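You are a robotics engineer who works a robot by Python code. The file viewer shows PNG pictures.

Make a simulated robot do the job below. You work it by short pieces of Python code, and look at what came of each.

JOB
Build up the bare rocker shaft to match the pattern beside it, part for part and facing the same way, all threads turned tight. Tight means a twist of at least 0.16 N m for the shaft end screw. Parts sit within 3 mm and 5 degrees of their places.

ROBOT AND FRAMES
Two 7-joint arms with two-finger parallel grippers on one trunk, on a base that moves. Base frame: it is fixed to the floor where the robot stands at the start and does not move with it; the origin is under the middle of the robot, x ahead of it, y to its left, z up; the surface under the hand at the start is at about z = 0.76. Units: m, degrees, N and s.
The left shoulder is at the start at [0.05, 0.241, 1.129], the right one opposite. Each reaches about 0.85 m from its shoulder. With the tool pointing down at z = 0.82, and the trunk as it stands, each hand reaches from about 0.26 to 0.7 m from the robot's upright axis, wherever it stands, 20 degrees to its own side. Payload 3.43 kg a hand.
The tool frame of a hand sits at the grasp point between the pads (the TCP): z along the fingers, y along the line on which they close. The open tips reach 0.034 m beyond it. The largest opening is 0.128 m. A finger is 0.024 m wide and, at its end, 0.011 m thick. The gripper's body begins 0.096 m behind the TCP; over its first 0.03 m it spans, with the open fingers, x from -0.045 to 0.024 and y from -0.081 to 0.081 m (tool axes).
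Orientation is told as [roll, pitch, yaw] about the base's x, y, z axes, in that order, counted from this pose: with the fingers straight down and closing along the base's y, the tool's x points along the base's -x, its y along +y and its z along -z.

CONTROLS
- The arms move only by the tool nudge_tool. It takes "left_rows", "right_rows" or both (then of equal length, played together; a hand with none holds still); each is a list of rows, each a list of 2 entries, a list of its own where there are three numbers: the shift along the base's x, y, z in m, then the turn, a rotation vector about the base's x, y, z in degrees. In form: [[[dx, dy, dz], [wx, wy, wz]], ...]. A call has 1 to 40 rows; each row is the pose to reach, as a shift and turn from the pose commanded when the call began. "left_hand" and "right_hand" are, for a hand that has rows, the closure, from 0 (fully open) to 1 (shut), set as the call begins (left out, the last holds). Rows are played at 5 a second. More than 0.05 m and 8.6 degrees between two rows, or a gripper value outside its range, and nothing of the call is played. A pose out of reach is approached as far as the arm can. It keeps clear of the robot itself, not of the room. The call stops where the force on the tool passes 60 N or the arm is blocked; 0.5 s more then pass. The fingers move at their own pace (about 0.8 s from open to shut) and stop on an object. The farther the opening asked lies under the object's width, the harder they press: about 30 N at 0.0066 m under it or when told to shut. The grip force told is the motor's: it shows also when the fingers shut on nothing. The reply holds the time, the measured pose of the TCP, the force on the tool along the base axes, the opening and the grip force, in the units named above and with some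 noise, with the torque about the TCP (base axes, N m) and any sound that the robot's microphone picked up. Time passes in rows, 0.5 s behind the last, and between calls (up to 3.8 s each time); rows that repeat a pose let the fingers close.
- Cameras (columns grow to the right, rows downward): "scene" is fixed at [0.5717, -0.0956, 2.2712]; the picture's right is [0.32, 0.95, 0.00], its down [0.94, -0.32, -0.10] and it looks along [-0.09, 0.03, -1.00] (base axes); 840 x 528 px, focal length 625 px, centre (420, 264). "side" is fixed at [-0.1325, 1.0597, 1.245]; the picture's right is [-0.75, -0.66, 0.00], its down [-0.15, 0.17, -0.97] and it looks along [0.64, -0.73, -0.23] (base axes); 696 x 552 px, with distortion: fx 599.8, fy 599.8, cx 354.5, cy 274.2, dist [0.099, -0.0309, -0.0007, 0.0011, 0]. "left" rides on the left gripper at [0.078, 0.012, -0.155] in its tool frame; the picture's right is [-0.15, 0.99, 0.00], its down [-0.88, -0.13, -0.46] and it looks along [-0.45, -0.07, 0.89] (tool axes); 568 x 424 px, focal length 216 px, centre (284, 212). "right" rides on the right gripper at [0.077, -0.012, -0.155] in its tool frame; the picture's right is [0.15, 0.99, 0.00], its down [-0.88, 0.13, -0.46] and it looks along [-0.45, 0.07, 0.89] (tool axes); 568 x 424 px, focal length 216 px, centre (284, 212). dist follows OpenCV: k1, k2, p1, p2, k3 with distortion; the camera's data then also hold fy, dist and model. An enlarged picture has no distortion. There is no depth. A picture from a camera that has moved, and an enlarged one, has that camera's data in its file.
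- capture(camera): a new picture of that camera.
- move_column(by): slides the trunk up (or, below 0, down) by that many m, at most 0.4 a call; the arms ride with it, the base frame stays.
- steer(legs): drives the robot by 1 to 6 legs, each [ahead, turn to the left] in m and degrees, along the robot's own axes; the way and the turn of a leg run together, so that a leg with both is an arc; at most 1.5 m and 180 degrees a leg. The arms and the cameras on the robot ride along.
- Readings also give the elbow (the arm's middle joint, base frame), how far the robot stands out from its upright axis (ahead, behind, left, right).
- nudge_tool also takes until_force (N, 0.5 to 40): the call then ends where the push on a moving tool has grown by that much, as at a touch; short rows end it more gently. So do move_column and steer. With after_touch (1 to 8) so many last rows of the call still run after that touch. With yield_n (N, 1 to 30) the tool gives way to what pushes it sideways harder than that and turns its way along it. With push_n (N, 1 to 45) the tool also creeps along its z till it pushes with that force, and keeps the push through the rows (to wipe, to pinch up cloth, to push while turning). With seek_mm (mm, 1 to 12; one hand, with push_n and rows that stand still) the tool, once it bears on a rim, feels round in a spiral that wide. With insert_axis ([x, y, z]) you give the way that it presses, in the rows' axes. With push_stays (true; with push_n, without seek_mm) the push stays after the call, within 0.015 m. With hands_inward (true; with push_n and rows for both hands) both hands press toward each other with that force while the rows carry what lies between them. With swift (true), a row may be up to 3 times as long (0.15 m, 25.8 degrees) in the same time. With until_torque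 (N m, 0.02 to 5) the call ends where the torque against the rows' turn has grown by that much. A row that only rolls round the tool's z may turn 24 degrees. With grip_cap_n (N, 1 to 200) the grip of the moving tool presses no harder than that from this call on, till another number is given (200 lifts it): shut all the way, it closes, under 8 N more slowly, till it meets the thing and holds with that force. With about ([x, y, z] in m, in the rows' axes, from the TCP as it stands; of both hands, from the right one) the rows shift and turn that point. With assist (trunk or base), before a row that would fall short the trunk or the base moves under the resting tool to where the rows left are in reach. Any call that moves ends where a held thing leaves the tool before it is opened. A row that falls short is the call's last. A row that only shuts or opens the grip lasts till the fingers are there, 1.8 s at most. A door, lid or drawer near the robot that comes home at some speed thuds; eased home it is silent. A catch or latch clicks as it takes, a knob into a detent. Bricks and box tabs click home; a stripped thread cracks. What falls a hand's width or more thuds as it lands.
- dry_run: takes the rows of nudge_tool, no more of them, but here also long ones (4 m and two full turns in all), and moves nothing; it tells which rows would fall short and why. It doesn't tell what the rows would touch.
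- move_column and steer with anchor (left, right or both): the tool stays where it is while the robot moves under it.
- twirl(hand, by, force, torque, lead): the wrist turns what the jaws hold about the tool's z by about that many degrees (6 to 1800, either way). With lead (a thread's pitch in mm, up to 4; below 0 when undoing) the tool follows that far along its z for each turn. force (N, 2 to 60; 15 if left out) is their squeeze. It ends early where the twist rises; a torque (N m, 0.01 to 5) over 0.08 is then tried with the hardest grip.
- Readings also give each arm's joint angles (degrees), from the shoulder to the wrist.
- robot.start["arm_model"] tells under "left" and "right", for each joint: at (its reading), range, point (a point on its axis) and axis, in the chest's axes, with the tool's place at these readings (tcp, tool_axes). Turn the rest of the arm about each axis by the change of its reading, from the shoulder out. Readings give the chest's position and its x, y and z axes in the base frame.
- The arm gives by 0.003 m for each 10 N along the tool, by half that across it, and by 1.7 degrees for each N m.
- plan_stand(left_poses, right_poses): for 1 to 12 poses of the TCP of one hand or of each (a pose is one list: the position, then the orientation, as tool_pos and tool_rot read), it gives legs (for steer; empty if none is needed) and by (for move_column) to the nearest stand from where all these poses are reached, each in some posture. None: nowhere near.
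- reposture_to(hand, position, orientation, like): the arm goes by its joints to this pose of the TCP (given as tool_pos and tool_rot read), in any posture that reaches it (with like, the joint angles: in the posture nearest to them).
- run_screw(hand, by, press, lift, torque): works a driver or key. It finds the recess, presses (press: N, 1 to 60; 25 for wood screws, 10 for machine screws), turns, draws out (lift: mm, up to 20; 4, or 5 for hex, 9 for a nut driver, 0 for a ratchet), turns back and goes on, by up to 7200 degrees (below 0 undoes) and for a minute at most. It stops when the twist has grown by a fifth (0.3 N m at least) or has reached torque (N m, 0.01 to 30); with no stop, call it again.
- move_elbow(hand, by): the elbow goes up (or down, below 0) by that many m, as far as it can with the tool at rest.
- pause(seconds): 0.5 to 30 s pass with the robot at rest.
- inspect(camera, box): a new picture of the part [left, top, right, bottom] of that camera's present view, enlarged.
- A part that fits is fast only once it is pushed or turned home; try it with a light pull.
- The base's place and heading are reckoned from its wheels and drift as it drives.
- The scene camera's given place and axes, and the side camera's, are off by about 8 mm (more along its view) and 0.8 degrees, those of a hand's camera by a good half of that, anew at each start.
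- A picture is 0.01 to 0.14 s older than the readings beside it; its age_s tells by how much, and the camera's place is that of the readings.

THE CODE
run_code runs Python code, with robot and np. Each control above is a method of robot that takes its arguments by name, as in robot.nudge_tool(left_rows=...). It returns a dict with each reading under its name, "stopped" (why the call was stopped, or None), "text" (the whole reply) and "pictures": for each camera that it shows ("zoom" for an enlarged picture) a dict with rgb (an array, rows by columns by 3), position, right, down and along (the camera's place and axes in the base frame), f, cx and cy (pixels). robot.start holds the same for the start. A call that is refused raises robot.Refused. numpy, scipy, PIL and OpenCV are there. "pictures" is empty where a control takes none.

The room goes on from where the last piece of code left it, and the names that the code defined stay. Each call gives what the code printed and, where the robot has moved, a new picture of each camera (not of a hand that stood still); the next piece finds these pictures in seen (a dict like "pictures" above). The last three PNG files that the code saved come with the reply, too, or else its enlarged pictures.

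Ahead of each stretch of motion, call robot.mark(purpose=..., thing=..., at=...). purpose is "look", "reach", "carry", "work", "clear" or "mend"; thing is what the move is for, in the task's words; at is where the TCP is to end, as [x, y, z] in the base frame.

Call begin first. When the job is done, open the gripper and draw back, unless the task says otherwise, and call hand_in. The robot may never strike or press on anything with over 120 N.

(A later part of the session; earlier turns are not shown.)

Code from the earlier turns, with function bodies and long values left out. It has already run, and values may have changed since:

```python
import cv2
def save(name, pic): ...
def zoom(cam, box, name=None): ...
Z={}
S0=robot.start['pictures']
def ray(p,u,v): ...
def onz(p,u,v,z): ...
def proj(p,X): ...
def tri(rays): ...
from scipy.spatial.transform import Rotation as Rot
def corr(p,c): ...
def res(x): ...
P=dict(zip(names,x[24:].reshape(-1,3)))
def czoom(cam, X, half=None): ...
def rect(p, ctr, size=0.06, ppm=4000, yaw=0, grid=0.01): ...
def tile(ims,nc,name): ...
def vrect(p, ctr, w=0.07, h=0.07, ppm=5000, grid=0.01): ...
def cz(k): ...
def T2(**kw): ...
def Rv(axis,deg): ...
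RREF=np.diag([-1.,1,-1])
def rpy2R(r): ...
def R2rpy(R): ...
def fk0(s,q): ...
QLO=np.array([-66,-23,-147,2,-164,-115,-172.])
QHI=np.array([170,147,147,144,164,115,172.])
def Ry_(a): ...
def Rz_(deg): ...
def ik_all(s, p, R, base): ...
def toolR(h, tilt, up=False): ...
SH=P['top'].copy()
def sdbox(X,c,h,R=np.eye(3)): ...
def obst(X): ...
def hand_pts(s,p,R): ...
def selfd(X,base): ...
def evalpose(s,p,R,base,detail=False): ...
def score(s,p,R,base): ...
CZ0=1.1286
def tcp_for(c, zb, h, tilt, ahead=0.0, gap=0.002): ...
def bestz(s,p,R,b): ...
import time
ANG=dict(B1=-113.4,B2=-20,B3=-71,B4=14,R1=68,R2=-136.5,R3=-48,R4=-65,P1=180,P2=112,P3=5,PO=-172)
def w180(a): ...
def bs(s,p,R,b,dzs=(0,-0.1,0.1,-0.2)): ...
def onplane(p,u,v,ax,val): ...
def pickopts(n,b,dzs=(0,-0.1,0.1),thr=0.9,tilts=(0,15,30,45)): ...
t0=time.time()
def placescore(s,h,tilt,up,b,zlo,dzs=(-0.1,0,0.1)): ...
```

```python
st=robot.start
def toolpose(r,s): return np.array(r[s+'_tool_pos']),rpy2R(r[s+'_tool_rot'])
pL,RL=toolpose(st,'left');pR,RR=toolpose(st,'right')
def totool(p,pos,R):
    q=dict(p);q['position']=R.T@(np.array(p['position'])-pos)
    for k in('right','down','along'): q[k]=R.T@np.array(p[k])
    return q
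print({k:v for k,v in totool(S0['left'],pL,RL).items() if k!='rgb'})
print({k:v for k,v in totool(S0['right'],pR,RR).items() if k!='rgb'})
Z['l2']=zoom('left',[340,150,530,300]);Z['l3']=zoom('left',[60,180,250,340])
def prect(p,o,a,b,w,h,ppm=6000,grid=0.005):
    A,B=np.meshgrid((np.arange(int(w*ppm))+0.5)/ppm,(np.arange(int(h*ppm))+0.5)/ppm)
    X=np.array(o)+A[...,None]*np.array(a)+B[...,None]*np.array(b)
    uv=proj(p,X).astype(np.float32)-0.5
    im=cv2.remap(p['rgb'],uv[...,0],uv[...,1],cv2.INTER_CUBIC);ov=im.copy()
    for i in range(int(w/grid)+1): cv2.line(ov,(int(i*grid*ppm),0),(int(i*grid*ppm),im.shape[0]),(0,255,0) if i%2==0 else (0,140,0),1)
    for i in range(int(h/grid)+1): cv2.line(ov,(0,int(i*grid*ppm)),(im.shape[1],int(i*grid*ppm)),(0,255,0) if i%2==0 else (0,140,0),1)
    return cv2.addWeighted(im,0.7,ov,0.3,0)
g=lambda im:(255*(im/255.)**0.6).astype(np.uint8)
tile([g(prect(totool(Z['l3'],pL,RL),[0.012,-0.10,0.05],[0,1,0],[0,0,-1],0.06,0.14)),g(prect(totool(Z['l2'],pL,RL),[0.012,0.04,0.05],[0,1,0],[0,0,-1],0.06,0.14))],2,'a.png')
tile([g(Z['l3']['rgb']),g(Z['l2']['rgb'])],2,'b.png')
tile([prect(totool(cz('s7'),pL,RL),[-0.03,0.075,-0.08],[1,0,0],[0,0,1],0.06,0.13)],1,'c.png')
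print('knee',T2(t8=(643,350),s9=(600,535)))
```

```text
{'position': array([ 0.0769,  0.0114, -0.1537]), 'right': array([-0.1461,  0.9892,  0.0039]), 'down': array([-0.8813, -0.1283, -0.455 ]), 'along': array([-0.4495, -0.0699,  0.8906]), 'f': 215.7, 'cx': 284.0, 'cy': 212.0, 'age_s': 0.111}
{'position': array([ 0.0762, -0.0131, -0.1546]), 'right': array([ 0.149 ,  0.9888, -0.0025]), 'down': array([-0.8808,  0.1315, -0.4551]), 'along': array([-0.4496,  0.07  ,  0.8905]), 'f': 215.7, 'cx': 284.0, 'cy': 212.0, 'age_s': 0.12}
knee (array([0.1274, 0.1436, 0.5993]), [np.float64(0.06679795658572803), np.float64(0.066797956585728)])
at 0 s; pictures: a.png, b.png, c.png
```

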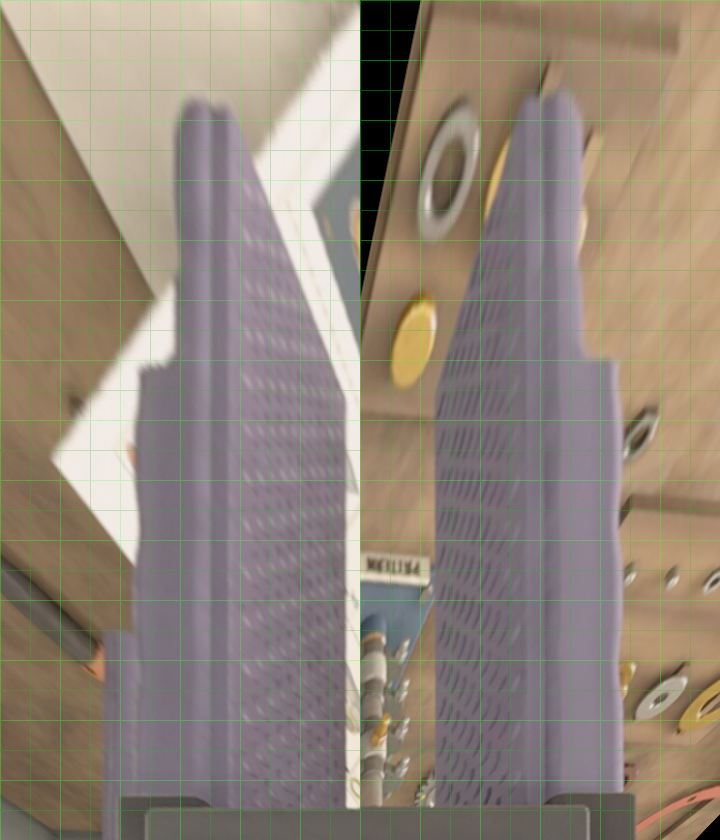

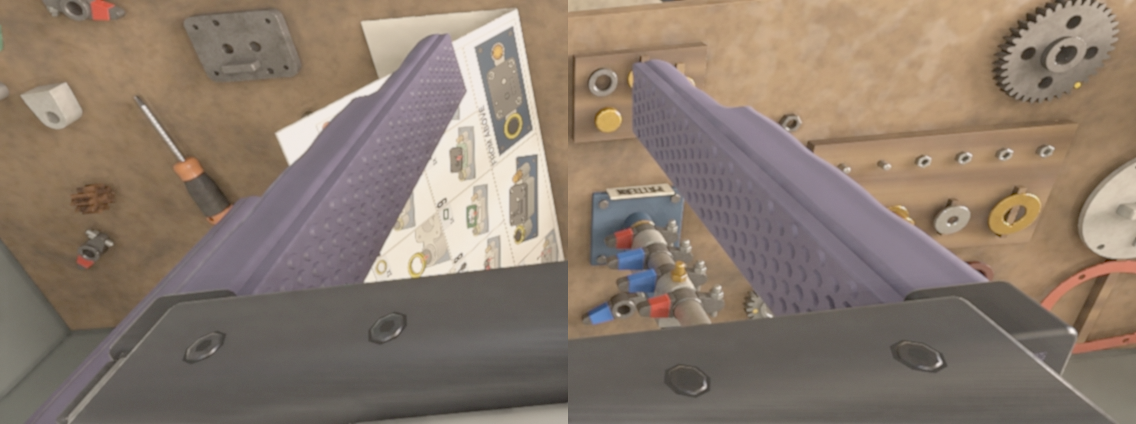

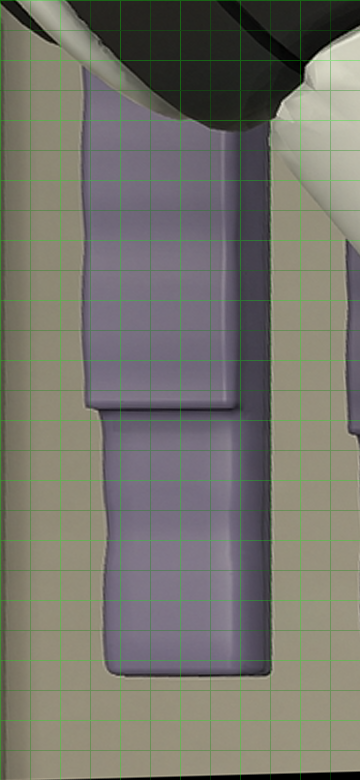

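```python
r=robot.dry_run(left_rows=[[[0.1,0.15,-0.3],[0,-30,30]]]);print(r)
r=robot.dry_run(left_rows=[[[0.6,0.15,-0.3],[0,-30,30]]]);print(r)
def showq(s,p,R,base,top=6):
    e=evalpose(s,p,R,base)
    if e is None: print('none');return
    print({k:round(float(v),3) for k,v in e['Dh'].items()})
    for i in range(len(e['Q'])):
        if i%2==0: print(e['Q'][i].round(0),e['E'][i].round(2),'jm %.0f da %.3f ds %.3f'%(e['jm'][i],e['da'][i],e['ds'][i]))
for up in(0,1):
    print('pick',up);showq('left',tcp_for(P['W2'],0.778,35,42),toolR(35,42,up),(0,0,0,CZ0))
    print('place',up);showq('left',tcp_for(SH,1.14,-60,42),toolR(-60,42,up),(0,0,0,CZ0))
```

```text
00.] [0.05 0.52 0.99] jm 1 da 0.145 ds 0.193
[   0.   74.  -25.  131. -161.   79.  -91.] [0.07 0.54 1.04] jm 3 da 0.145 ds 0.193
[  28.   81.  -57.  131. -159.   76.  -82.] [0.09 0.54 1.08] jm 5 da 0.145 ds 0.193
[  89.   81. -122.  131. -158.   73.  -73.] [0.11 0.54 1.12] jm 6 da 0.145 ds 0.193
[-62. 106.  26. 131.  23. -69. 116.] [0.14 0.54 1.16] jm 4 da 0.145 ds 0.193
[-54. 114.  13. 131.  24. -65. 125.] [0.17 0.52 1.19] jm 12 da 0.145 ds 0.193
[-51. 123.   6. 131.  23. -62. 134.] [0.19 0.5  1.22] jm 13 da 0.145 ds 0.193
[-50. 132.   1. 131.  22. -58. 144.] [0.22 0.47 1.25] jm 13 da 0.145 ds 0.179
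[-50. 141.  -3. 131.  20. -55. 154.] [0.25 0.44 1.27] jm 6 da 0.145 ds 0.163
[ -62.  106.   26.  131. -157.   69.  -64.] [0.14 0.54 1.16] jm 4 da 0.145 ds 0.193
[ -54.  114.   13.  131. -156.   65.  -55.] [0.17 0.52 1.19] jm 8 da 0.145 ds 0.193
[ -51.  123.    6.  131. -157.   62.  -46.] [0.19 0.5  1.22] jm 7 da 0.145 ds 0.193
[ -50.  132.    1.  131. -158.   58.  -36.] [0.22 0.47 1.25] jm 6 da 0.145 ds 0.179
[ -50.  141.   -3.  131. -160.   55.  -26.] [0.25 0.44 1.27] jm 4 da 0.145 ds 0.163
place 0
{'shaft': 0.134, 'post': 0.16, 'pattern': 0.141, 'board': 0.413, 'table': 0.451, 'wall': 0.498, 'self': 0.23}
[ 167.  -17.  144.  106. -117.  -85. -108.] [0.13 0.16 1.42] jm 3 da 0.217 ds 0.043
[ 161.  -23.  136.  106. -111.  -92. -112.] [0.16 0.13 1.4 ] jm 0 da 0.217 ds 0.025
[  74.   46.  -18.  106.   99. -109.   -1.] [0.27 0.46 1.09] jm 6 da 0.191 ds 0.177
[  79.   53.  -28.  106.  104. -101.   -3.] [0.24 0.48 1.11] jm 14 da 0.205 ds 0.188
[ 87.  59. -41. 106. 110. -93.  -5.] [0.22 0.5  1.14] jm 22 da 0.213 ds 0.196
[100.  64. -58. 106. 116. -86.  -9.] [0.2  0.51 1.16] jm 29 da 0.217 ds 0.201
[118.  67. -81. 106. 122. -79. -12.] [0.17 0.52 1.2 ] jm 36 da 0.217 ds 0.203
[ 138.   67. -106.  106.  129.  -72.  -17.] [0.15 0.52 1.23] jm 32 da 0.217 ds 0.202
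[ 155.   63. -127.  106.  137.  -66.  -23.] [0.13 0.51 1.26] jm 15 da 0.217 ds 0.199
[ 166.   58. -143.  106.  146.  -61.  -30.] [0.11 0.5  1.3 ] jm 4 da 0.217 ds 0.192
[164. -20. 140. 106.  66.  88.  70.] [0.15 0.15 1.41] jm 3 da 0.217 ds 0.033
[100.  64. -58. 106. -64.  86. 171.] [0.2  0.51 1.16] jm 1 da 0.217 ds 0.201
[118.  67. -81. 106. -58.  79. 168.] [0.17 0.52 1.2 ] jm 4 da 0.217 ds 0.203
[ 138.   67. -106.  106.  -51.   72.  163.] [0.15 0.52 1.23] jm 9 da 0.217 ds 0.202
[ 155.   63. -127.  106.  -43.   66.  157.] [0.13 0.51 1.26] jm 15 da 0.217 ds 0.199
[ 166.   58. -143.  106.  -34.   61.  150.] [0.11 0.5  1.3 ] jm 4 da 0.217 ds 0.192
[-52. 113.  87. 106. 125. -75. -15.] [0.16 0.52 1.21] jm 14 da 0.217 ds 0.203
[-33. 115.  63. 106. 133. -69. -20.] [0.14 0.52 1.25] jm 31 da 0.217 ds 0.201
[-19. 119.  44. 106. 141. -63. -27.] [0.12 0.5  1.28] jm 23 da 0.217 ds 0.196
[-10. 126.  31. 106. 151. -59. -34.] [0.1  0.49 1.31] jm 13 da 0.217 ds 0.188
[ -5. 133.  20. 106. 162. -56. -43.] [0.09 0.46 1.34] jm 2 da 0.217 ds 0.179
[-52. 113.  87. 106. -55.  75. 165.] [0.16 0.52 1.21] jm 7 da 0.217 ds 0.203
[-33. 115.  63. 106. -47.  69. 160.] [0.14 0.52 1.25] jm 12 da 0.217 ds 0.201
[-19. 119.  44. 106. -39.  63. 153.] [0.12 0.5  1.28] jm 19 da 0.217 ds 0.196
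[-10. 126.  31. 106. -29.  59. 146.] [0.1  0.49 1.31] jm 21 da 0.217 ds 0.188
[ -5. 133.  20. 106. -18.  56. 137.] [0.09 0.46 1.34] jm 14 da 0.217 ds 0.179
[ -2. 140.  12. 106.  -7.  54. 127.] [0.08 0.44 1.37] jm 7 da 0.217 ds 0.167
pick 1
{'shaft': 0.111, 'post': 0.135, 'pattern': 0.152, 'board': 0.29, 'table': 0.103, 'wall': 0.575, 'self': 0.185}
[111. -20. 146. 131. -10. -48.  60.] [0.33 0.14 1.22] jm 1 da 0.070 ds 0.045
[  -3.   -1.   21.  131.   -9.  -87. -169.] [0.05 0.25 0.82] jm 3 da 0.145 ds 0.039
[  -6.    8.   17.  131.   -5.  -89. -160.] [0.04 0.29 0.82] jm 12 da 0.145 ds 0.065
[  -8.   17.   13.  131.   -2.  -89. -150.] [0.03 0.33 0.83] jm 13 da 0.145 ds 0.092
[ -10.   25.    9.  131.    2.  -89. -141.] [0.02 0.38 0.85] jm 13 da 0.145 ds 0.118
[ -11.   34.    5.  131.    6.  -88. -132.] [0.02 0.42 0.87] jm 13 da 0.145 ds 0.142
[ -12.   43.    1.  131.    9.  -87. -123.] [0.02 0.45 0.9 ] jm 13 da 0.145 ds 0.164
[ -12.   52.   -3.  131.   12.  -86. -114.] [0.03 0.49 0.94] jm 13 da 0.145 ds 0.183
[ -10.   61.   -9.  131.   15.  -83. -105.] [0.04 0.51 0.98] jm 13 da 0.145 ds 0.193
[ -5.  70. -18. 131.  18. -81. -96.] [0.06 0.53 1.02] jm 13 da 0.145 ds 0.193
[ 10.  78. -37. 131.  20. -78. -87.] [0.08 0.54 1.06] jm 13 da 0.145 ds 0.193
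[ 58.  82. -89. 131.  22. -74. -78.] [0.1  0.55 1.1 ] jm 13 da 0.145 ds 0.193
[ 108.   78. -142.  131.   23.  -71.  -69.] [0.13 0.54 1.14] jm 5 da 0.145 ds 0.193
[  -8.   66.  -13.  131. -163.   82.   80.] [0.05 0.52 0.99] jm 1 da 0.145 ds 0.193
[   0.   74.  -25.  131. -161.   79.   89.] [0.07 0.54 1.04] jm 3 da 0.145 ds 0.193
[  28.   81.  -57.  131. -159.   76.   98.] [0.09 0.54 1.08] jm 5 da 0.145 ds 0.193
[  89.   81. -122.  131. -158.   73.  107.] [0.11 0.54 1.12] jm 6 da 0.145 ds 0.193
[-62. 106.  26. 131.  23. -69. -64.] [0.14 0.54 1.16] jm 4 da 0.145 ds 0.193
[-54. 114.  13. 131.  24. -65. -55.] [0.17 0.52 1.19] jm 12 da 0.145 ds 0.193
[-51. 123.   6. 131.  23. -62. -46.] [0.19 0.5  1.22] jm 13 da 0.145 ds 0.193
[-50. 132.   1. 131.  22. -58. -36.] [0.22 0.47 1.25] jm 13 da 0.145 ds 0.179
[-50. 141.  -3. 131.  20. -55. -26.] [0.25 0.44 1.27] jm 6 da 0.145 ds 0.163
[ -62.  106.   26.  131. -157.   69.  116.] [0.14 0.54 1.16] jm 4 da 0.145 ds 0.193
[ -54.  114.   13.  131. -156.   65.  125.] [0.17 0.52 1.19] jm 8 da 0.145 ds 0.193
[ -51.  123.    6.  131. -157.   62.  134.] [0.19 0.5  1.22] jm 7 da 0.145 ds 0.193
[ -50.  132.    1.  131. -158.   58.  144.] [0.22 0.47 1.25] jm 6 da 0.145 ds 0.179
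[ -50.  141.   -3.  131. -160.   55.  154.] [0.25 0.44 1.27] jm 4 da 0.145 ds 0.163
place 1
{'shaft': 0.132, 'post': 0.159, 'pattern': 0.135, 'board': 0.417, 'table': 0.465, 'wall': 0.506, 'self': 0.227}
[ 167.  -17.  144.  106. -117.  -85.   72.] [0.13 0.16 1.42] jm 3 da 0.217 ds 0.043
[ 161.  -23.  136.  106. -111.  -92.   68.] [0.16 0.13 1.4 ] jm 0 da 0.217 ds 0.025
[108.  66. -69. 106. 119. -82. 170.] [0.18 0.52 1.18] jm 2 da 0.217 ds 0.203
[128.  67. -93. 106. 125. -75. 165.] [0.16 0.52 1.21] jm 7 da 0.217 ds 0.203
[ 147.   65. -117.  106.  133.  -69.  160.] [0.14 0.52 1.25] jm 12 da 0.217 ds 0.201
[ 161.   61. -136.  106.  141.  -63.  153.] [0.12 0.5  1.28] jm 9 da 0.217 ds 0.196
[ 167.  -17.  144.  106.   63.   85. -108.] [0.13 0.16 1.42] jm 3 da 0.217 ds 0.043
[ 161.  -23.  136.  106.   69.   92. -112.] [0.16 0.13 1.4 ] jm 0 da 0.217 ds 0.025
[ 74.  46. -18. 106. -81. 109.  -1.] [0.27 0.46 1.09] jm 6 da 0.191 ds 0.177
[ 79.  53. -28. 106. -76. 101.  -3.] [0.24 0.48 1.11] jm 14 da 0.205 ds 0.188
[ 87.  59. -41. 106. -70.  93.  -5.] [0.22 0.5  1.14] jm 22 da 0.213 ds 0.196
[100.  64. -58. 106. -64.  86.  -9.] [0.2  0.51 1.16] jm 29 da 0.217 ds 0.201
[118.  67. -81. 106. -58.  79. -12.] [0.17 0.52 1.2 ] jm 36 da 0.217 ds 0.203
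[ 138.   67. -106.  106.  -51.   72.  -17.] [0.15 0.52 1.23] jm 32 da 0.217 ds 0.202
[ 155.   63. -127.  106.  -43.   66.  -23.] [0.13 0.51 1.26] jm 15 da 0.217 ds 0.199
[ 166.   58. -143.  106.  -34.   61.  -30.] [0.11 0.5  1.3 ] jm 4 da 0.217 ds 0.192
[-52. 113.  87. 106. 125. -75. 165.] [0.16 0.52 1.21] jm 7 da 0.217 ds 0.203
[-33. 115.  63. 106. 133. -69. 160.] [0.14 0.52 1.25] jm 12 da 0.217 ds 0.201
[-19. 119.  44. 106. 141. -63. 153.] [0.12 0.5  1.28] jm 19 da 0.217 ds 0.196
[-10. 126.  31. 106. 151. -59. 146.] [0.1  0.49 1.31] jm 13 da 0.217 ds 0.188
[ -5. 133.  20. 106. 162. -56. 137.] [0.09 0.46 1.34] jm 2 da 0.217 ds 0.179
[-52. 113.  87. 106. -55.  75. -15.] [0.16 0.52 1.21] jm 14 da 0.217 ds 0.203
[-33. 115.  63. 106. -47.  69. -20.] [0.14 0.52 1.25] jm 32 da 0.217 ds 0.201
[-19. 119.  44. 106. -39.  63. -27.] [0.12 0.5  1.28] jm 28 da 0.217 ds 0.196
[-10. 126.  31. 106. -29.  59. -34.] [0.1  0.49 1.31] jm 21 da 0.217 ds 0.188
[ -5. 133.  20. 106. -18.  56. -43.] [0.09 0.46 1.34] jm 14 da 0.217 ds 0.179
[ -2. 140.  12. 106.  -7.  54. -53.] [0.08 0.44 1.37] jm 7 da 0.217 ds 0.167
at 0 s; pictures: scene, side
```

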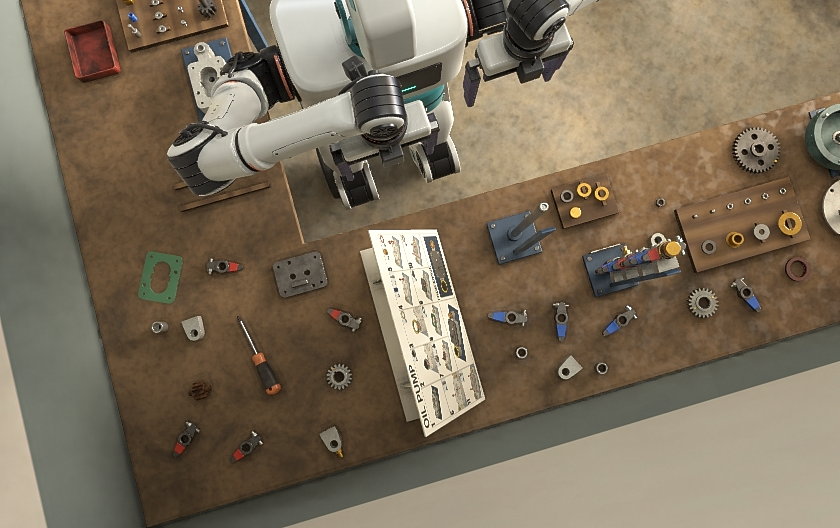

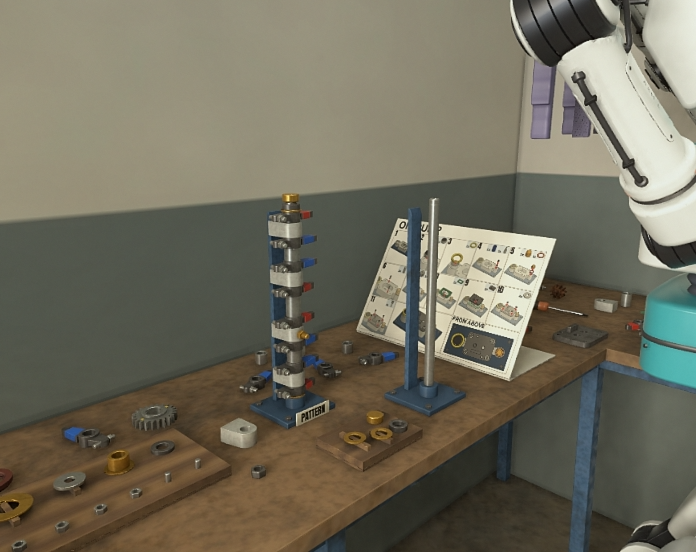

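```python
r=robot.dry_run(left_rows=[[[0.1,0.15,-0.3],[0,-30,30]]]);print({k:v for k,v in r.items() if k!='pictures'})
r=robot.dry_run(left_rows=[[[0.6,0.15,-0.3],[0,-30,30]]]);print(r['text'])
r=robot.dry_run(left_rows=[[[0.1,0.15,-0.1],[0,0,170]]]);print(r['text'])
print([m for m in dir(robot) if not m.startswith('_')])
```

```text
{'stopped': None, 'text': 'left hand would fall short: row 1 (row 1: joint 4 at its end (1 is at the shoulder); short by 0.091 m and 11.0 degrees; the last pose is in reach with the trunk moved by -0.1 m; with assist the robot looks for a place from which the rows are in reach)', 'left hand would fall short': 'row 1 (row 1: joint 4 at its end (1 is at the shoulder); short by 0.091 m and 11.0 degrees; the last pose is in reach with the trunk moved by -0.1 m; with assist the robot looks for a place from which the rows are in reach)'}
left hand would fall short: row 1 (row 1: joint 4 at its end (1 is at the shoulder); short by 0.108 m and 7.0 degrees; no clear posture reaches the last pose from here; it does with the base 0.2 m ahead and 0.0 to the left; with assist the robot looks for a place from which the rows are in reach)
every row is in reach
['Refused', 'start']
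at 0 s; pictures: scene, side
```

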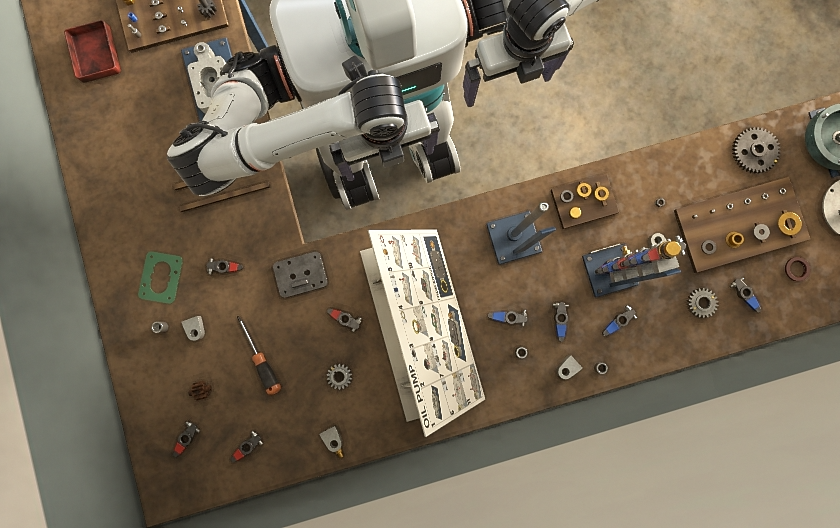

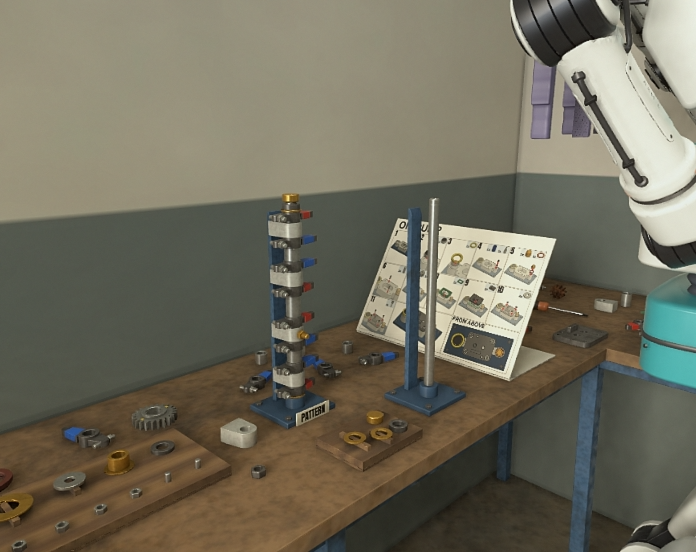

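```python
Z['r3']=zoom('right',[190,0,430,180]);Z['l4']=zoom('left',[130,20,400,200]);Z['t10']=zoom('scene',[200,0,520,230])
tile([g(Z['r3']['rgb']),g(Z['l4']['rgb'])],2,'a.png');save('b.png',Z['t10'])
```

```text
at 0 s; pictures: a.png, b.png
```

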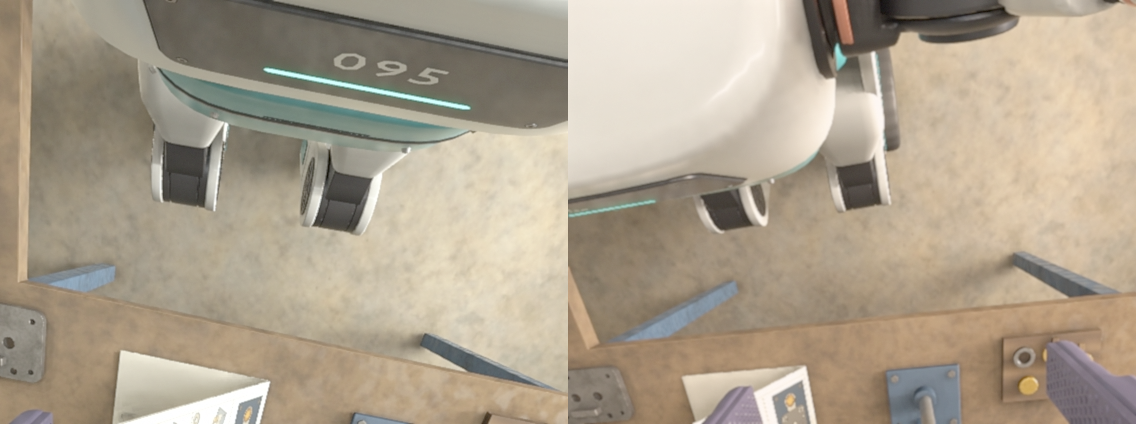

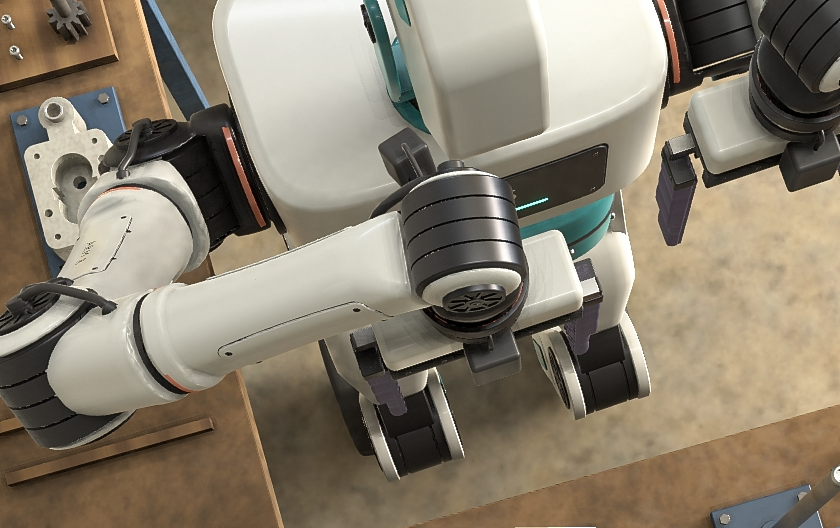

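```python
print('left knee outer',T2(r3=(360,234),l4=(889-568,205),t8=(645,392)))
print('left knee inner',T2(r3=(305,226),l4=(840-568,211),t8=(545,425)))
print('right knee outer',T2(r3=(158,202),l4=(718-568,233),t8=(285,510)))
print('left wheel',onz(cz('l4'),895-568,150,0.12),'right wheel',onz(cz('t8'),235,470,0.12))
print('leg corner foot',T2(r3=(114,272),l4=(736-568,287)),'leg left',T2(r3=(424,338),l4=(1016-568,258)))
print('side leg',onz(cz('t10'),145,12,0.72),onz(cz('t10'),200,110,0.35))
print('chest',onz(cz('t10'),215,10,1.18),onz(cz('t10'),285,200,1.15),onz(cz('t10'),330,225,1.15),onz(cz('t10'),650,110,1.15))
print(T2(r3=(265,70),t10=(470,222)), T2(r3=(470,106),t10=(549,199)))
```

```text
left knee outer (array([0.185 , 0.1806, 0.4073]), [np.float64(0.0034422560616128536), np.float64(0.0016331743148628208), np.float64(0.0025345680484841126)])
left knee inner (array([0.1842, 0.0813, 0.4037]), [np.float64(0.0023984082416908022), np.float64(0.0027890317283990385), np.float64(0.0023306311981432237)])
right knee outer (array([ 0.1858, -0.1767,  0.4063]), [np.float64(0.0016696282013249047), np.float64(0.00019193258207230249), np.float64(0.0014951109269200132)])
left wheel [0.0738 0.2076 0.12  ] right wheel [ 0.0661 -0.2284  0.12  ]
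leg corner foot (array([ 0.343 , -0.3136,  0.0184]), [np.float64(0.0021916292681936267), np.float64(0.0021916292681936943)]) leg left (array([ 0.3854,  0.5236, -0.0075]), [np.float64(0.0027602237480617536), np.float64(0.002760223748061745)])
side leg [-0.3465 -0.2604  0.72  ] [-0.4066 -0.2697  0.35  ]
chest [-0.0569 -0.1589  1.18  ] [ 0.096  -0.1555  1.15  ] [ 0.1273 -0.1277  1.15  ] [0.1189 0.1475 1.15  ]
(array([ 0.1729, -0.0387,  1.1928]), [np.float64(0.01584650372127188), np.float64(0.015846503721271894)]) (array([0.1478, 0.0513, 1.1084]), [np.float64(0.00010363411342059157), np.float64(0.00010363411342048832)])
at 0 s; pictures: none, as the robot has not moved
```

```python
from scipy.ndimage import gaussian_filter1d
def R5(yaw,tau): return Rz_(yaw)@Ry_(-np.radians(tau))@RREF
def W5(p,h,t,up): return np.r_[p,h+(180 if up else 0),-t if up else t]
def mkpath(ws,v=0.036,w=7.5,blend=1.2,ease=2.5,vend=None):
    # ws: waypoints (x,y,z,yaw,tau); returns rows (n,5) without the first; corners rounded, eased ends
    ws=np.array(ws,float);d=np.diff(ws,axis=0)
    vv=np.broadcast_to(v,len(d))
    T=np.maximum(np.linalg.norm(d[:,:3],axis=1)/vv,np.hypot(d[:,3],d[:,4])/w);T=np.maximum(T,1e-3)
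    t=np.r_[0,np.cumsum(T)];K=20
    pad=4*max(blend,0.1);tt=np.arange(-pad,t[-1]+pad,1/K)
    X=np.stack([np.interp(tt,t,ws[:,i]) for i in range(5)],1)
    # odd extension keeps the ends exact
    lo=tt<0;hi=tt>t[-1]
    for i in range(5):
        X[lo,i]=2*ws[0,i]-np.interp(-tt[lo],t,ws[:,i]);X[hi,i]=2*ws[-1,i]-np.interp(2*t[-1]-tt[hi],t,ws[:,i])
    if blend>0: X=gaussian_filter1d(X,blend*K,axis=0,mode='nearest')
    e=min(ease,t[-1]);n=int(np.ceil(t[-1]+e));u=np.linspace(0,n,n*50+1)
    sp=np.clip(np.minimum(u,n-u)/max(e,1e-3),0,1);s=np.cumsum(sp);s=(s-s[0])/(s[-1]-s[0])*t[-1]
    out=np.stack([np.interp(s[50::50],tt,X[:,i]) for i in range(5)],1);out[-1]=ws[-1]
    return out
def fkw(s,q,base):
    p,R,pts,axs=fk0(s,q);Rb=Rz_(base[2]);o=np.array([base[0],base[1],base[3]])
    return Rb@p+o,Rb@R,pts@Rb.T+o,axs@Rb.T
NULLG=0.0;QREST={'left':np.array([40,40,-30,90,0,0,0.]),'right':np.array([40,40,-30,90,0,0,0.])}
def dls(s,q,p,R,base,it=6):
    q=q.copy()
    for k in range(it):
        pc,Rc,pts,axs=fkw(s,q,base)
        e=np.r_[p-pc,0.3*Rot.from_matrix(R@Rc.T).as_rotvec()]
        if np.abs(e).max()<2e-4: break
        J=np.r_[np.cross(axs,pc-pts).T,0.3*axs.T]
        free=np.ones(7,bool)
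        for _ in range(4):
            Jf=J*free;dq=np.degrees(Jf.T@np.linalg.solve(Jf@Jf.T+1e-4*np.eye(6),e))
            bad=free&(((q>=QHI-1e-6)&(dq>0))|((q<=QLO+1e-6)&(dq<0)))
            if not bad.any(): break
            free&=~bad
        q=np.clip(q+dq*min(1,10/np.abs(dq).max()),QLO,QHI)
    pc,Rc,pts,axs=fkw(s,q,base)
    return q,np.linalg.norm(np.r_[p-pc,0.3*Rot.from_matrix(R@Rc.T).as_rotvec()])
def clear(s,q,base):
    p,R,pts,axs=fkw(s,q,base);S,E,W=pts[1],pts[3],pts[5];t=np.linspace(0,1,8)[:,None]
    X=np.r_[E+(W-E)*t,S+(E-S)*t[3:]]
    D={'a_'+k:v.min()-0.055 for k,v in obst(X).items()};D['a_self']=selfd(X,base).min()-0.05
    Hp,Hr=hand_pts(s,p,R)
    for k,v in obst(Hp).items(): D['h_'+k]=(v-Hr).min()
    D['h_self']=(selfd(Hp,base)-Hr).min()
    F=p+np.array([[0,y,z] for y in(-0.035,0.035) for z in(0.024,-0.02,-0.06)])@R.T
    for k in('pattern','board'): D['f_'+k]=obst(F)[k].min()-0.014
    return D,E
def sim(s,q,path,base,verbose=1):
    worst={};Q=[];emax=0
    for i,w in enumerate(path):
        q,e=dls(s,q,w[:3],R5(w[3],w[4]),base);emax=max(emax,e);Q.append(q)
        D,E=clear(s,q,base)
        for k,v in D.items():
            if v<worst.get(k,(9,))[0]: worst[k]=(v,i)
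        if verbose>1: print(i,w.round(3),q.round(0),E.round(2),'%.4f'%e)
    Q=np.array(Q);jm=np.minimum(Q-QLO,QHI-Q).min(0)
    if verbose: print(' n=%d err %.4f jm'%(len(path),emax),jm.round(0),'end',q.round(0),'E',E.round(2),{k:(round(float(v[0]),3),v[1]) for k,v in worst.items() if v[0]<0.05})
    return q,Q,worst
qL=np.array(st['left_joint angles']);qR=np.array(st['right_joint angles'])
qL=np.clip(qL,QLO,QHI);qR=np.clip(qR,QLO,QHI)
for b in[(0,0,0,CZ0),(0,0,20,CZ0)]:
  for h,up in((30,1),(30,0),(-130,1)):
    t=43 if up else 38
    g5=W5(tcp_for(P['W2'],0.778,h,t),h,t,up);pre=g5.copy();pre[:3]-=R5(*g5[3:])[:,2]*0.07
    w0=np.r_[Rz_(b[2])@pL,b[2],0]
    print(b,h,up)
    q,_,_=sim('left',qL,mkpath([w0,np.r_[0.33,0.36,1.08,(w0[3]+g5[3])/2,g5[4]/2],pre,g5]),b)
    for hp in((-60,-20,30) if h>0 else (-90,)):
        top=W5(tcp_for(SH,1.145,hp,t),hp,t,up);bot=W5(tcp_for(SH,0.79,hp,t),hp,t,up)
        via=np.r_[0.37,0.34,1.16,(g5[3]+top[3])/2,g5[4]]
        print('  place',hp,end='');sim('left',q,np.r_[mkpath([g5,g5+[0,0,0.06,0,0],via,top+[0,0,0.02,0,0],top]),mkpath([top,bot])],b)
```

```text
(0, 0, 0, 1.1286) 30 1
 n=34 err 0.0141 jm [10. 22.  0.  0.  3.  0. 64.] end [ 111.   82. -147.  132. -161.   67.  107.] E [0.11 0.55 1.13] {}
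  place -60 n=33 err 0.0027 jm [20. 44.  0.  0.  4. 26. 67.] end [ 101.   71. -129.  117.  -76.   23.  -32.] E [0.16 0.53 1.14] {'h_shaft': (0.023, 30)}
  place -20 n=31 err 0.0078 jm [17. 50.  0.  0.  2. 21. 67.] end [  96.   64. -130.  135. -162.   49.   83.] E [0.2  0.51 1.13] {'h_shaft': (0.026, 29)}
  place 30 n=31 err 0.0066 jm [18. 43.  0.  0.  4. 11. 25.] end [ 105.   20. -135.  127. -132.   85.  147.] E [0.34 0.34 1.19] {'h_shaft': (0.023, 29)}
(0, 0, 0, 1.1286) 30 0
 n=19 err 0.0039 jm [13. 51.  2.  0. 13.  0. 57.] end [ 114.   83. -145.  130. -151.   65.  -81.] E [0.1  0.55 1.13] {}
  place -60 n=33 err 0.0751 jm [18. 48.  0.  3. 14.  0.  0.] end [ 116.   60. -147.  122. -107.   17. -172.] E [0.2  0.5  1.18] {'h_shaft': (0.017, 30), 'h_post': (0.04, 29)}
  place -20 n=31 err 0.0003 jm [16. 52.  3.  2. 14. 19. 33.] end [ 100.   61. -130.  134. -150.   49. -102.] E [0.21 0.51 1.15] {'h_shaft': (0.025, 29)}
  place 30 n=31 err 0.0002 jm [18. 47.  3.  2. 14. 11. 74.] end [ 107.   24. -134.  126. -128.   79.  -38.] E [0.33 0.35 1.2 ] {'h_shaft': (0.023, 29)}
(0, 0, 0, 1.1286) -130 1
 n=20 err 0.0031 jm [ 13.  61.  12.  11. 111.   0.  13.] end [  84.   42. -134.   27.  -28.  106. -155.] E [0.29 0.44 1.09] {'a_pattern': (0.042, 12), 'h_pattern': (0.021, 13)}
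  place -90 n=31 err 0.0002 jm [ 21.  66.   6.  27. 131.   7.  18.] end [ 107.   56. -139.   95.  -26.   44.  -96.] E [0.23 0.49 1.17] {'h_shaft': (0.026, 30), 'h_post': (0.041, 29), 'h_pattern': (0.026, 0)}
(0, 0, 20, 1.1286) 30 1
 n=31 err 0.0001 jm [13. 64.  0. 12. 13.  0. 60.] end [ 104.   44. -136.  117. -151.   58.  112.] E [0.11 0.52 1.17] {}
  place -60 n=33 err 0.0002 jm [17. 61. 10. 15. 14. 51. 60.] end [  94.   39. -120.   98.  -55.   26.  -49.] E [0.14 0.5  1.14] {'h_shaft': (0.023, 31)}
  place -20 n=31 err 0.0003 jm [18. 56. 11. 14. 12. 54. 60.] end [  99.   33. -127.  119. -152.   38.   82.] E [0.16 0.48 1.16] {'h_shaft': (0.026, 29)}
  place 30 n=31 err 0.0001 jm [21. 17. 11. 15. 14. 34. 31.] end [ 112.   -6. -136.  110. -124.   66.  141.] E [0.25 0.3  1.23] {'a_self': (0.037, 30), 'h_shaft': (0.023, 29)}
(0, 0, 20, 1.1286) 30 0
 n=18 err 0.0001 jm [14. 64. 17. 16. 23.  0. 58.] end [ 102.   47. -130.  114. -141.   57.  -78.] E [0.1  0.52 1.16] {}
  place -60 n=33 err 0.1212 jm [28. 38.  0. 19.  0. 10.  0.] end [ 111.   23. -147.   99. -164.  -13. -104.] E [0.19 0.44 1.22] {'h_shaft': (-0.01, 30), 'h_post': (0.008, 30)}
  place -20 n=31 err 0.0003 jm [27. 55. 17. 18. 24. 45. 22.] end [  99.   32. -124.  116. -138.   39. -108.] E [0.17 0.48 1.16] {'h_shaft': (0.025, 29)}
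  place 30 n=31 err 0.0001 jm [27. 23. 16. 19. 24. 29. 73.] end [ 109.   -0. -131.  109. -121.   66.  -49.] E [0.25 0.33 1.22] {'h_shaft': (0.023, 29)}
(0, 0, 20, 1.1286) -130 1
 n=20 err 0.0631 jm [ 14.  35.   0.   9. 117.   0.  16.] end [  85.   14. -145.   16.  -16.  107. -155.] E [0.23 0.41 1.09] {'h_pattern': (0.031, 13)}
  place -90 n=31 err 0.0515 jm [ 32.  36.   0.  14. 148.   0.  17.] end [ 104.   16. -147.   72.    5.   53. -114.] E [0.22 0.41 1.19] {'h_shaft': (0.026, 30), 'h_post': (0.041, 29), 'h_pattern': (0.033, 4)}
at 0 s; pictures: none, as the robot has not moved
```

```python
def best(s,p,R,b,dzs=(0,0.05,0.1)):
    out=None
    for dz in dzs:
        base=(b[0],b[1],b[2],CZ0+dz);e=evalpose(s,p,R,base)
        if e is None: continue
        ok=(e['Q'][:,1]<90)&(e['Q'][:,5]>0)
        if not ok.any(): continue
        sc=np.where(ok,np.minimum(np.minimum(e['jm']/10,e['da']/0.03),e['ds']/0.02+0.5),-9)
        i=np.argmax(sc);v=min(sc[i],e['dh']/0.015)
        if out is None or min(v,1.5)>min(out[0],1.5)+0.02:
            k=min(e['Dh'],key=e['Dh'].get)
            out=(v,'%.1f dz%.2f n%d jm%.0f da%.3f ds%.3f %s%.3f q%s'%(v,dz,(sc>0.6).sum(),e['jm'][i],e['da'][i],e['ds'][i],k,e['dh'],e['Q'][i].round(0).astype(int).tolist()))
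    return out[1] if out else 'none'
def rep(n,s,h,t,up,bl,zb=0.76):
    for b in bl: print(n,s[0],h,t,up,b,best(s,tcp_for(P[n],zb,h,t),toolR(h,t,up),b))
RS=[(0.15,0.0,22),(0.15,0.05,22),(0.16,0.05,30)]
LS=[(0.17,0.0,-20),(0.16,0.05,-22),(0.16,0.05,-30)]
for t,up in((35,0),(42,1)): rep('B1','right',66.6,t,up,RS[:2]);rep('B1','left',-113.4,t,up,LS[:2])
rep('B1','right',66.6,15,1,RS)
rep('B2','right',70,42,1,RS)
rep('S1','right',30,42,1,RS[:2]);rep('S1','right',0,42,1,RS[:2]);rep('S2','right',45,42,1,RS)
rep('PO','right',8,42,1,RS)
rep('R4','right',25,42,1,RS);rep('R3','right',-48,20,1,RS);rep('R3','right',42,42,1,RS)
rep('B3','left',109,20,1,LS);rep('P2','left',112,0,0,LS);rep('P2','left',-68,0,0,LS)
rep('B4','left',14,42,1,LS+[(0.15,0.05,0)])
```

```text
B1 r 66.6 35 0 (0.15, 0.0, 22) -1.5 dz0.00 n0 jm6 da0.008 ds0.141 board-0.023 q[108, 27, -141, 111, -140, 22, -103]
B1 r 66.6 35 0 (0.15, 0.05, 22) -1.5 dz0.00 n0 jm2 da0.009 ds0.157 board-0.023 q[111, 35, -145, 117, -146, 21, -104]
B1 l -113.4 35 0 (0.17, 0.0, -20) 1.3 dz0.10 n6 jm13 da0.038 ds0.076 pattern0.035 q[85, -10, 131, 89, 98, 84, 3]
B1 l -113.4 35 0 (0.16, 0.05, -22) 1.1 dz0.10 n4 jm11 da0.034 ds0.071 pattern0.035 q[88, -12, 134, 89, 98, 80, 7]
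B1 r 66.6 42 1 (0.15, 0.0, 22) -0.9 dz0.00 n0 jm2 da-0.027 ds0.154 board-0.004 q[103, 33, -139, 114, -162, 25, 90]
B1 r 66.6 42 1 (0.15, 0.05, 22) -1.1 dz0.00 n0 jm5 da-0.034 ds0.175 board-0.004 q[102, 45, -138, 119, -159, 24, 77]
B1 l -113.4 42 1 (0.17, 0.0, -20) 0.3 dz0.10 n0 jm3 da0.014 ds0.051 pattern0.024 q[62, -14, 101, 82, 124, 111, -169]
B1 l -113.4 42 1 (0.16, 0.05, -22) 0.1 dz0.10 n0 jm1 da0.004 ds0.066 pattern0.024 q[77, -13, 122, 83, 108, 96, -171]
B1 r 66.6 15 1 (0.15, 0.0, 22) 1.6 dz0.00 n6 jm16 da0.060 ds0.126 board0.074 q[106, 20, -131, 97, -86, 41, 29]
B1 r 66.6 15 1 (0.15, 0.05, 22) 1.8 dz0.00 n5 jm18 da0.053 ds0.148 board0.074 q[105, 30, -129, 105, -92, 43, 29]
B1 r 66.6 15 1 (0.16, 0.05, 30) 1.5 dz0.00 n5 jm18 da0.046 ds0.171 board0.074 q[105, 44, -129, 114, -102, 48, 37]
B2 r 70 42 1 (0.15, 0.0, 22) 1.6 dz0.10 n5 jm17 da0.047 ds0.114 post0.072 q[82, 13, -130, 76, -147, 13, 71]
B2 r 70 42 1 (0.15, 0.05, 22) 1.3 dz0.05 n4 jm17 da0.040 ds0.138 post0.072 q[90, 24, -130, 92, -146, 16, 69]
B2 r 70 42 1 (0.16, 0.05, 30) 1.2 dz0.00 n3 jm14 da0.035 ds0.162 post0.072 q[99, 37, -133, 107, -149, 23, 74]
S1 r 30 42 1 (0.15, 0.0, 22) 0.9 dz0.05 n2 jm11 da0.026 ds0.130 board0.028 q[94, 20, -136, 99, -153, 48, 114]
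S1 r 30 42 1 (0.15, 0.05, 22) 0.6 dz0.00 n1 jm9 da0.019 ds0.149 board0.028 q[102, 30, -138, 111, -152, 48, 111]
S1 r 0 42 1 (0.15, 0.0, 22) 1.0 dz0.00 n6 jm20 da0.030 ds0.108 post0.027 q[96, 9, -127, 94, -129, 72, 124]
S1 r 0 42 1 (0.15, 0.05, 22) 1.0 dz0.00 n6 jm18 da0.030 ds0.124 post0.027 q[97, 18, -129, 103, -134, 72, 126]
S2 r 45 42 1 (0.15, 0.0, 22) 1.7 dz0.05 n9 jm19 da0.051 ds0.075 pattern0.079 q[80, -4, -126, 38, -97, 22, 40]
S2 r 45 42 1 (0.15, 0.05, 22) 1.6 dz0.00 n6 jm18 da0.048 ds0.106 pattern0.079 q[92, 8, -129, 62, -110, 23, 58]
S2 r 45 42 1 (0.16, 0.05, 30) 1.7 dz0.00 n7 jm21 da0.052 ds0.136 pattern0.079 q[93, 23, -126, 77, -128, 30, 73]
PO r 8 42 1 (0.15, 0.0, 22) 3.4 dz0.00 n29 jm34 da0.156 ds0.193 table0.085 q[-31, 56, 28, 105, -130, 50, 15]
PO r 8 42 1 (0.15, 0.05, 22) 3.9 dz0.00 n31 jm39 da0.132 ds0.181 table0.085 q[-27, 49, 36, 99, -124, 55, -2]
PO r 8 42 1 (0.16, 0.05, 30) 3.2 dz0.00 n32 jm34 da0.097 ds0.150 table0.085 q[-32, 35, 54, 103, -125, 62, -12]
R4 r 25 42 1 (0.15, 0.0, 22) 4.1 dz0.00 n48 jm41 da0.143 ds0.187 table0.085 q[-25, 51, 57, 65, -97, 73, -61]
R4 r 25 42 1 (0.15, 0.05, 22) 4.2 dz0.00 n48 jm42 da0.142 ds0.201 table0.085 q[-23, 60, 53, 46, -88, 73, -73]
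R4 r 25 42 1 (0.16, 0.05, 30) 3.4 dz0.00 n41 jm34 da0.137 ds0.222 table0.085 q[133, 83, 113, 46, 75, 70, -123]
R3 r -48 20 1 (0.15, 0.0, 22) 3.9 dz0.00 n47 jm40 da0.116 ds0.181 table0.119 q[80, 43, 107, 65, 106, 63, -44]
R3 r -48 20 1 (0.15, 0.05, 22) 3.9 dz0.00 n50 jm39 da0.151 ds0.212 table0.119 q[-27, 68, 48, 46, -122, 70, 13]
R3 r -48 20 1 (0.16, 0.05, 30) 3.7 dz0.00 n39 jm37 da0.137 ds0.219 table0.119 q[131, 76, 110, 47, 48, 42, -35]
R3 r 42 42 1 (0.15, 0.0, 22) none
R3 r 42 42 1 (0.15, 0.05, 22) none
R3 r 42 42 1 (0.16, 0.05, 30) none
B3 l 109 20 1 (0.17, 0.0, -20) 1.3 dz0.10 n7 jm16 da0.040 ds0.101 pattern0.027 q[89, 1, 131, 75, 53, 42, 75]
B3 l 109 20 1 (0.16, 0.05, -22) 1.2 dz0.10 n5 jm12 da0.040 ds0.097 pattern0.027 q[91, -1, 135, 76, 47, 41, 83]
B3 l 109 20 1 (0.16, 0.05, -30) 1.5 dz0.10 n7 jm15 da0.048 ds0.111 pattern0.027 q[90, 5, 132, 83, 58, 39, 72]
P2 l 112 0 0 (0.17, 0.0, -20) 1.6 dz0.10 n12 jm16 da0.047 ds0.084 wall0.105 q[88, -7, 130, 65, 73, 53, -101]
P2 l 112 0 0 (0.16, 0.05, -22) 1.2 dz0.10 n5 jm13 da0.036 ds0.083 wall0.105 q[90, -8, 134, 63, 67, 51, -94]
P2 l 112 0 0 (0.16, 0.05, -30) 1.7 dz0.10 n10 jm17 da0.051 ds0.094 wall0.105 q[90, -3, 130, 73, 76, 52, -104]
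P2 l -68 0 0 (0.17, 0.0, -20) 1.6 dz0.10 n12 jm16 da0.047 ds0.084 wall0.096 q[88, -7, 130, 65, 73, 53, 79]
P2 l -68 0 0 (0.16, 0.05, -22) 1.2 dz0.10 n5 jm13 da0.036 ds0.083 wall0.096 q[90, -8, 134, 63, 67, 51, 86]
P2 l -68 0 0 (0.16, 0.05, -30) 1.7 dz0.10 n10 jm17 da0.051 ds0.094 wall0.096 q[90, -3, 130, 73, 76, 52, 76]
B4 l 14 42 1 (0.17, 0.0, -20) 3.6 dz0.00 n29 jm37 da0.108 ds0.200 table0.085 q[-29, 59, 46, 62, -108, 47, -18]
B4 l 14 42 1 (0.16, 0.05, -22) 3.9 dz0.00 n27 jm39 da0.120 ds0.185 table0.085 q[-27, 50, 51, 74, -122, 53, -10]
B4 l 14 42 1 (0.16, 0.05, -30) 3.4 dz0.00 n20 jm36 da0.103 ds0.168 table0.085 q[-30, 42, 69, 74, -124, 59, -19]
B4 l 14 42 1 (0.15, 0.05, 0) 4.7 dz0.00 n26 jm58 da0.140 ds0.205 table0.085 q[63, 68, -82, 60, -96, 29, 9]
at 0 s; pictures: none, as the robot has not moved
```

```python
def sc2(s,p,R,base):
    e=evalpose(s,p,R,base)
    if e is None: return -1
    ok=(e['Q'][:,1]<95)&(e['Q'][:,2]<20)&(e['Q'][:,3]>25)
    if not ok.any(): return -1
    sc=np.minimum(np.minimum(e['jm']/10,e['da']/0.03),e['ds']/0.02+0.5)[ok].max()
    return min(sc,e['dh']/0.015,1.9)
def bodyclear(b,dz=0):
    a=np.linspace(-np.pi/2,np.pi/2,19)
    pts=[np.c_[0.06+0.09*np.cos(a)**0.7,0.15*np.sin(a),np.full(19,z)] for z in(0.85,0.93,1.0,1.05,1.12)]
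    pts.append(np.array([[0.11,y,z] for y in(-0.29,-0.24,-0.18,0.18,0.24,0.29) for z in(1.07,1.13)]))
    X=np.nan_to_num(np.concatenate(pts))@Rz_(b[2]).T+[b[0],b[1],dz]
    return min(v.min() for v in obst(X).values())
def pk(n,s,h,t,up,zb=0.76): return (n,s,[(tcp_for(P[n],zb,h,t),toolR(h,t,up))])
def pl(nm,s,h,t,up,z,ahead=0): return (nm,s,[(tcp_for(SH,zz,h,t,ahead),toolR(h,t,up)) for zz in(z,(z+1.14)/2,1.14)])
def grid(tasks,bl,dzs=(0,0.1),top=8):
    out=[]
    for b in bl:
      for dz in dzs:
        base=(b[0],b[1],b[2],CZ0+dz)
        v=[min(sc2(s,p,R,base) for p,R in ps) for n,s,ps in tasks]
        out.append((min(min(v),bodyclear(b,dz)/0.025)+0.1*np.mean(v),b,dz,v,bodyclear(b,dz)))
    out.sort(key=lambda a:-a[0])
    print([t[0] for t in tasks])
    for o in out[:top]: print(o[1],o[2],np.round(o[3],1),'body %.3f'%o[4])
t0=time.time()
BL=[(x,y,h) for x in(0.08,0.11,0.14,0.17) for y in(0,0.04,0.08) for h in(15,22,30,38)]
grid([pk('B2','right',70,42,1),pk('S2','right',45,42,1),pk('PO','right',8,42,1),pk('R4','right',25,42,1),pk('P1','right',180,45,1),pk('R1','right',-112,42,1),
 pl('EE','right',-2.5,42,1,0.875),pl('PObk','right',177.5,42,1,0.893,-0.03),pl('Pfr','right',-2.5,45,1,0.99,0.025),pl('HS','right',87.5,42,1,0.917),pl('Sp','right',45,42,1,0.853)],BL)
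BL=[(x,y,h) for x in(0.14,0.17,0.19) for y in(0.04,0.08,0.12,0.16,0.2,0.25) for h in(5,15,22,30,38)]
grid([pk('B1','right',66.6,10,1),pk('S1','right',30,10,1),pk('B3','right',109,35,1),pk('P2','right',112,10,1),pk('R3','right',-48,30,1),pl('R3p','right',-92.5,30,1,1.095),pl('B3p','right',87.5,35,1,1.05),pl('P2p','right',-2.5,10,1,1.07,0.03)],BL)
print(time.time()-t0)
```

```text
['B2', 'S2', 'PO', 'R4', 'P1', 'R1', 'EE', 'PObk', 'Pfr', 'HS', 'Sp']
(0.14, 0, 30) 0.1 [1.7 1.9 1.9 1.9 1.9 1.6 0.8 1.1 1.  0.5 0.2] body 0.069
(0.11, 0, 22) 0.1 [ 1.5 -1.   1.9  1.9  1.9  1.7  0.7  1.1  0.9  1.5  1.3] body 0.102
(0.11, 0, 38) 0.1 [ 1.7  1.9 -1.   1.9  1.9  1.9  1.1  1.1  1.8  0.2  0.2] body 0.097
(0.11, 0.04, 22) 0 [ 1.2  1.3  1.9  1.9  1.7 -1.   1.1  0.   1.6  1.   0.7] body 0.081
(0.14, 0, 22) 0.1 [ 1.5 -1.   1.9  1.9  1.9  1.5  0.4  1.1  0.5  1.2  0.3] body 0.073
(0.11, 0, 30) 0.1 [ 1.6 -1.   1.9  1.9  1.9 -1.   1.1  1.1  1.3  0.9  0.8] body 0.098
(0.14, 0, 38) 0.1 [ 1.7  1.9 -1.   1.9  1.9  1.5  0.7  1.1  1.4 -1.  -0.2] body 0.068
(0.14, 0, 15) 0.1 [ 1.4 -1.   1.9  1.9  1.9  1.6 -1.   0.9  0.1  1.5  0.2] body 0.078
['B1', 'S1', 'B3', 'P2', 'R3', 'R3p', 'B3p', 'P2p']
(0.17, 0.12, 22) 0 [1.9 1.9 1.9 1.9 1.9 0.5 0.4 1.9] body 0.045
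(0.19, 0.12, 15) 0 [1.9 1.9 1.9 1.9 1.9 0.3 0.6 1.9] body 0.044
(0.14, 0.08, 38) 0 [1.5 1.7 1.9 1.9 1.9 0.3 0.1 1.7] body 0.061
(0.19, 0.08, 30) 0.1 [ 1.9  1.9  1.9  1.9  1.9  1.3 -1.   1.9] body 0.071
(0.19, 0.04, 38) 0.1 [ 1.9  1.9  1.9  1.9  1.9  1.2 -1.   1.9] body 0.052
(0.17, 0.04, 38) 0.1 [ 1.9  1.9  1.9  1.9  1.9  1.2 -1.   1.9] body 0.063
(0.19, 0.08, 38) 0.1 [ 1.9  1.9  1.9  1.9  1.9  1.4 -1.   1.6] body 0.078
(0.17, 0.08, 38) 0 [ 1.6  1.7  1.9  1.9  1.9  0.4 -1.   1.8] body 0.055
8.253665208816528
at 0 s; pictures: none, as the robot has not moved
```

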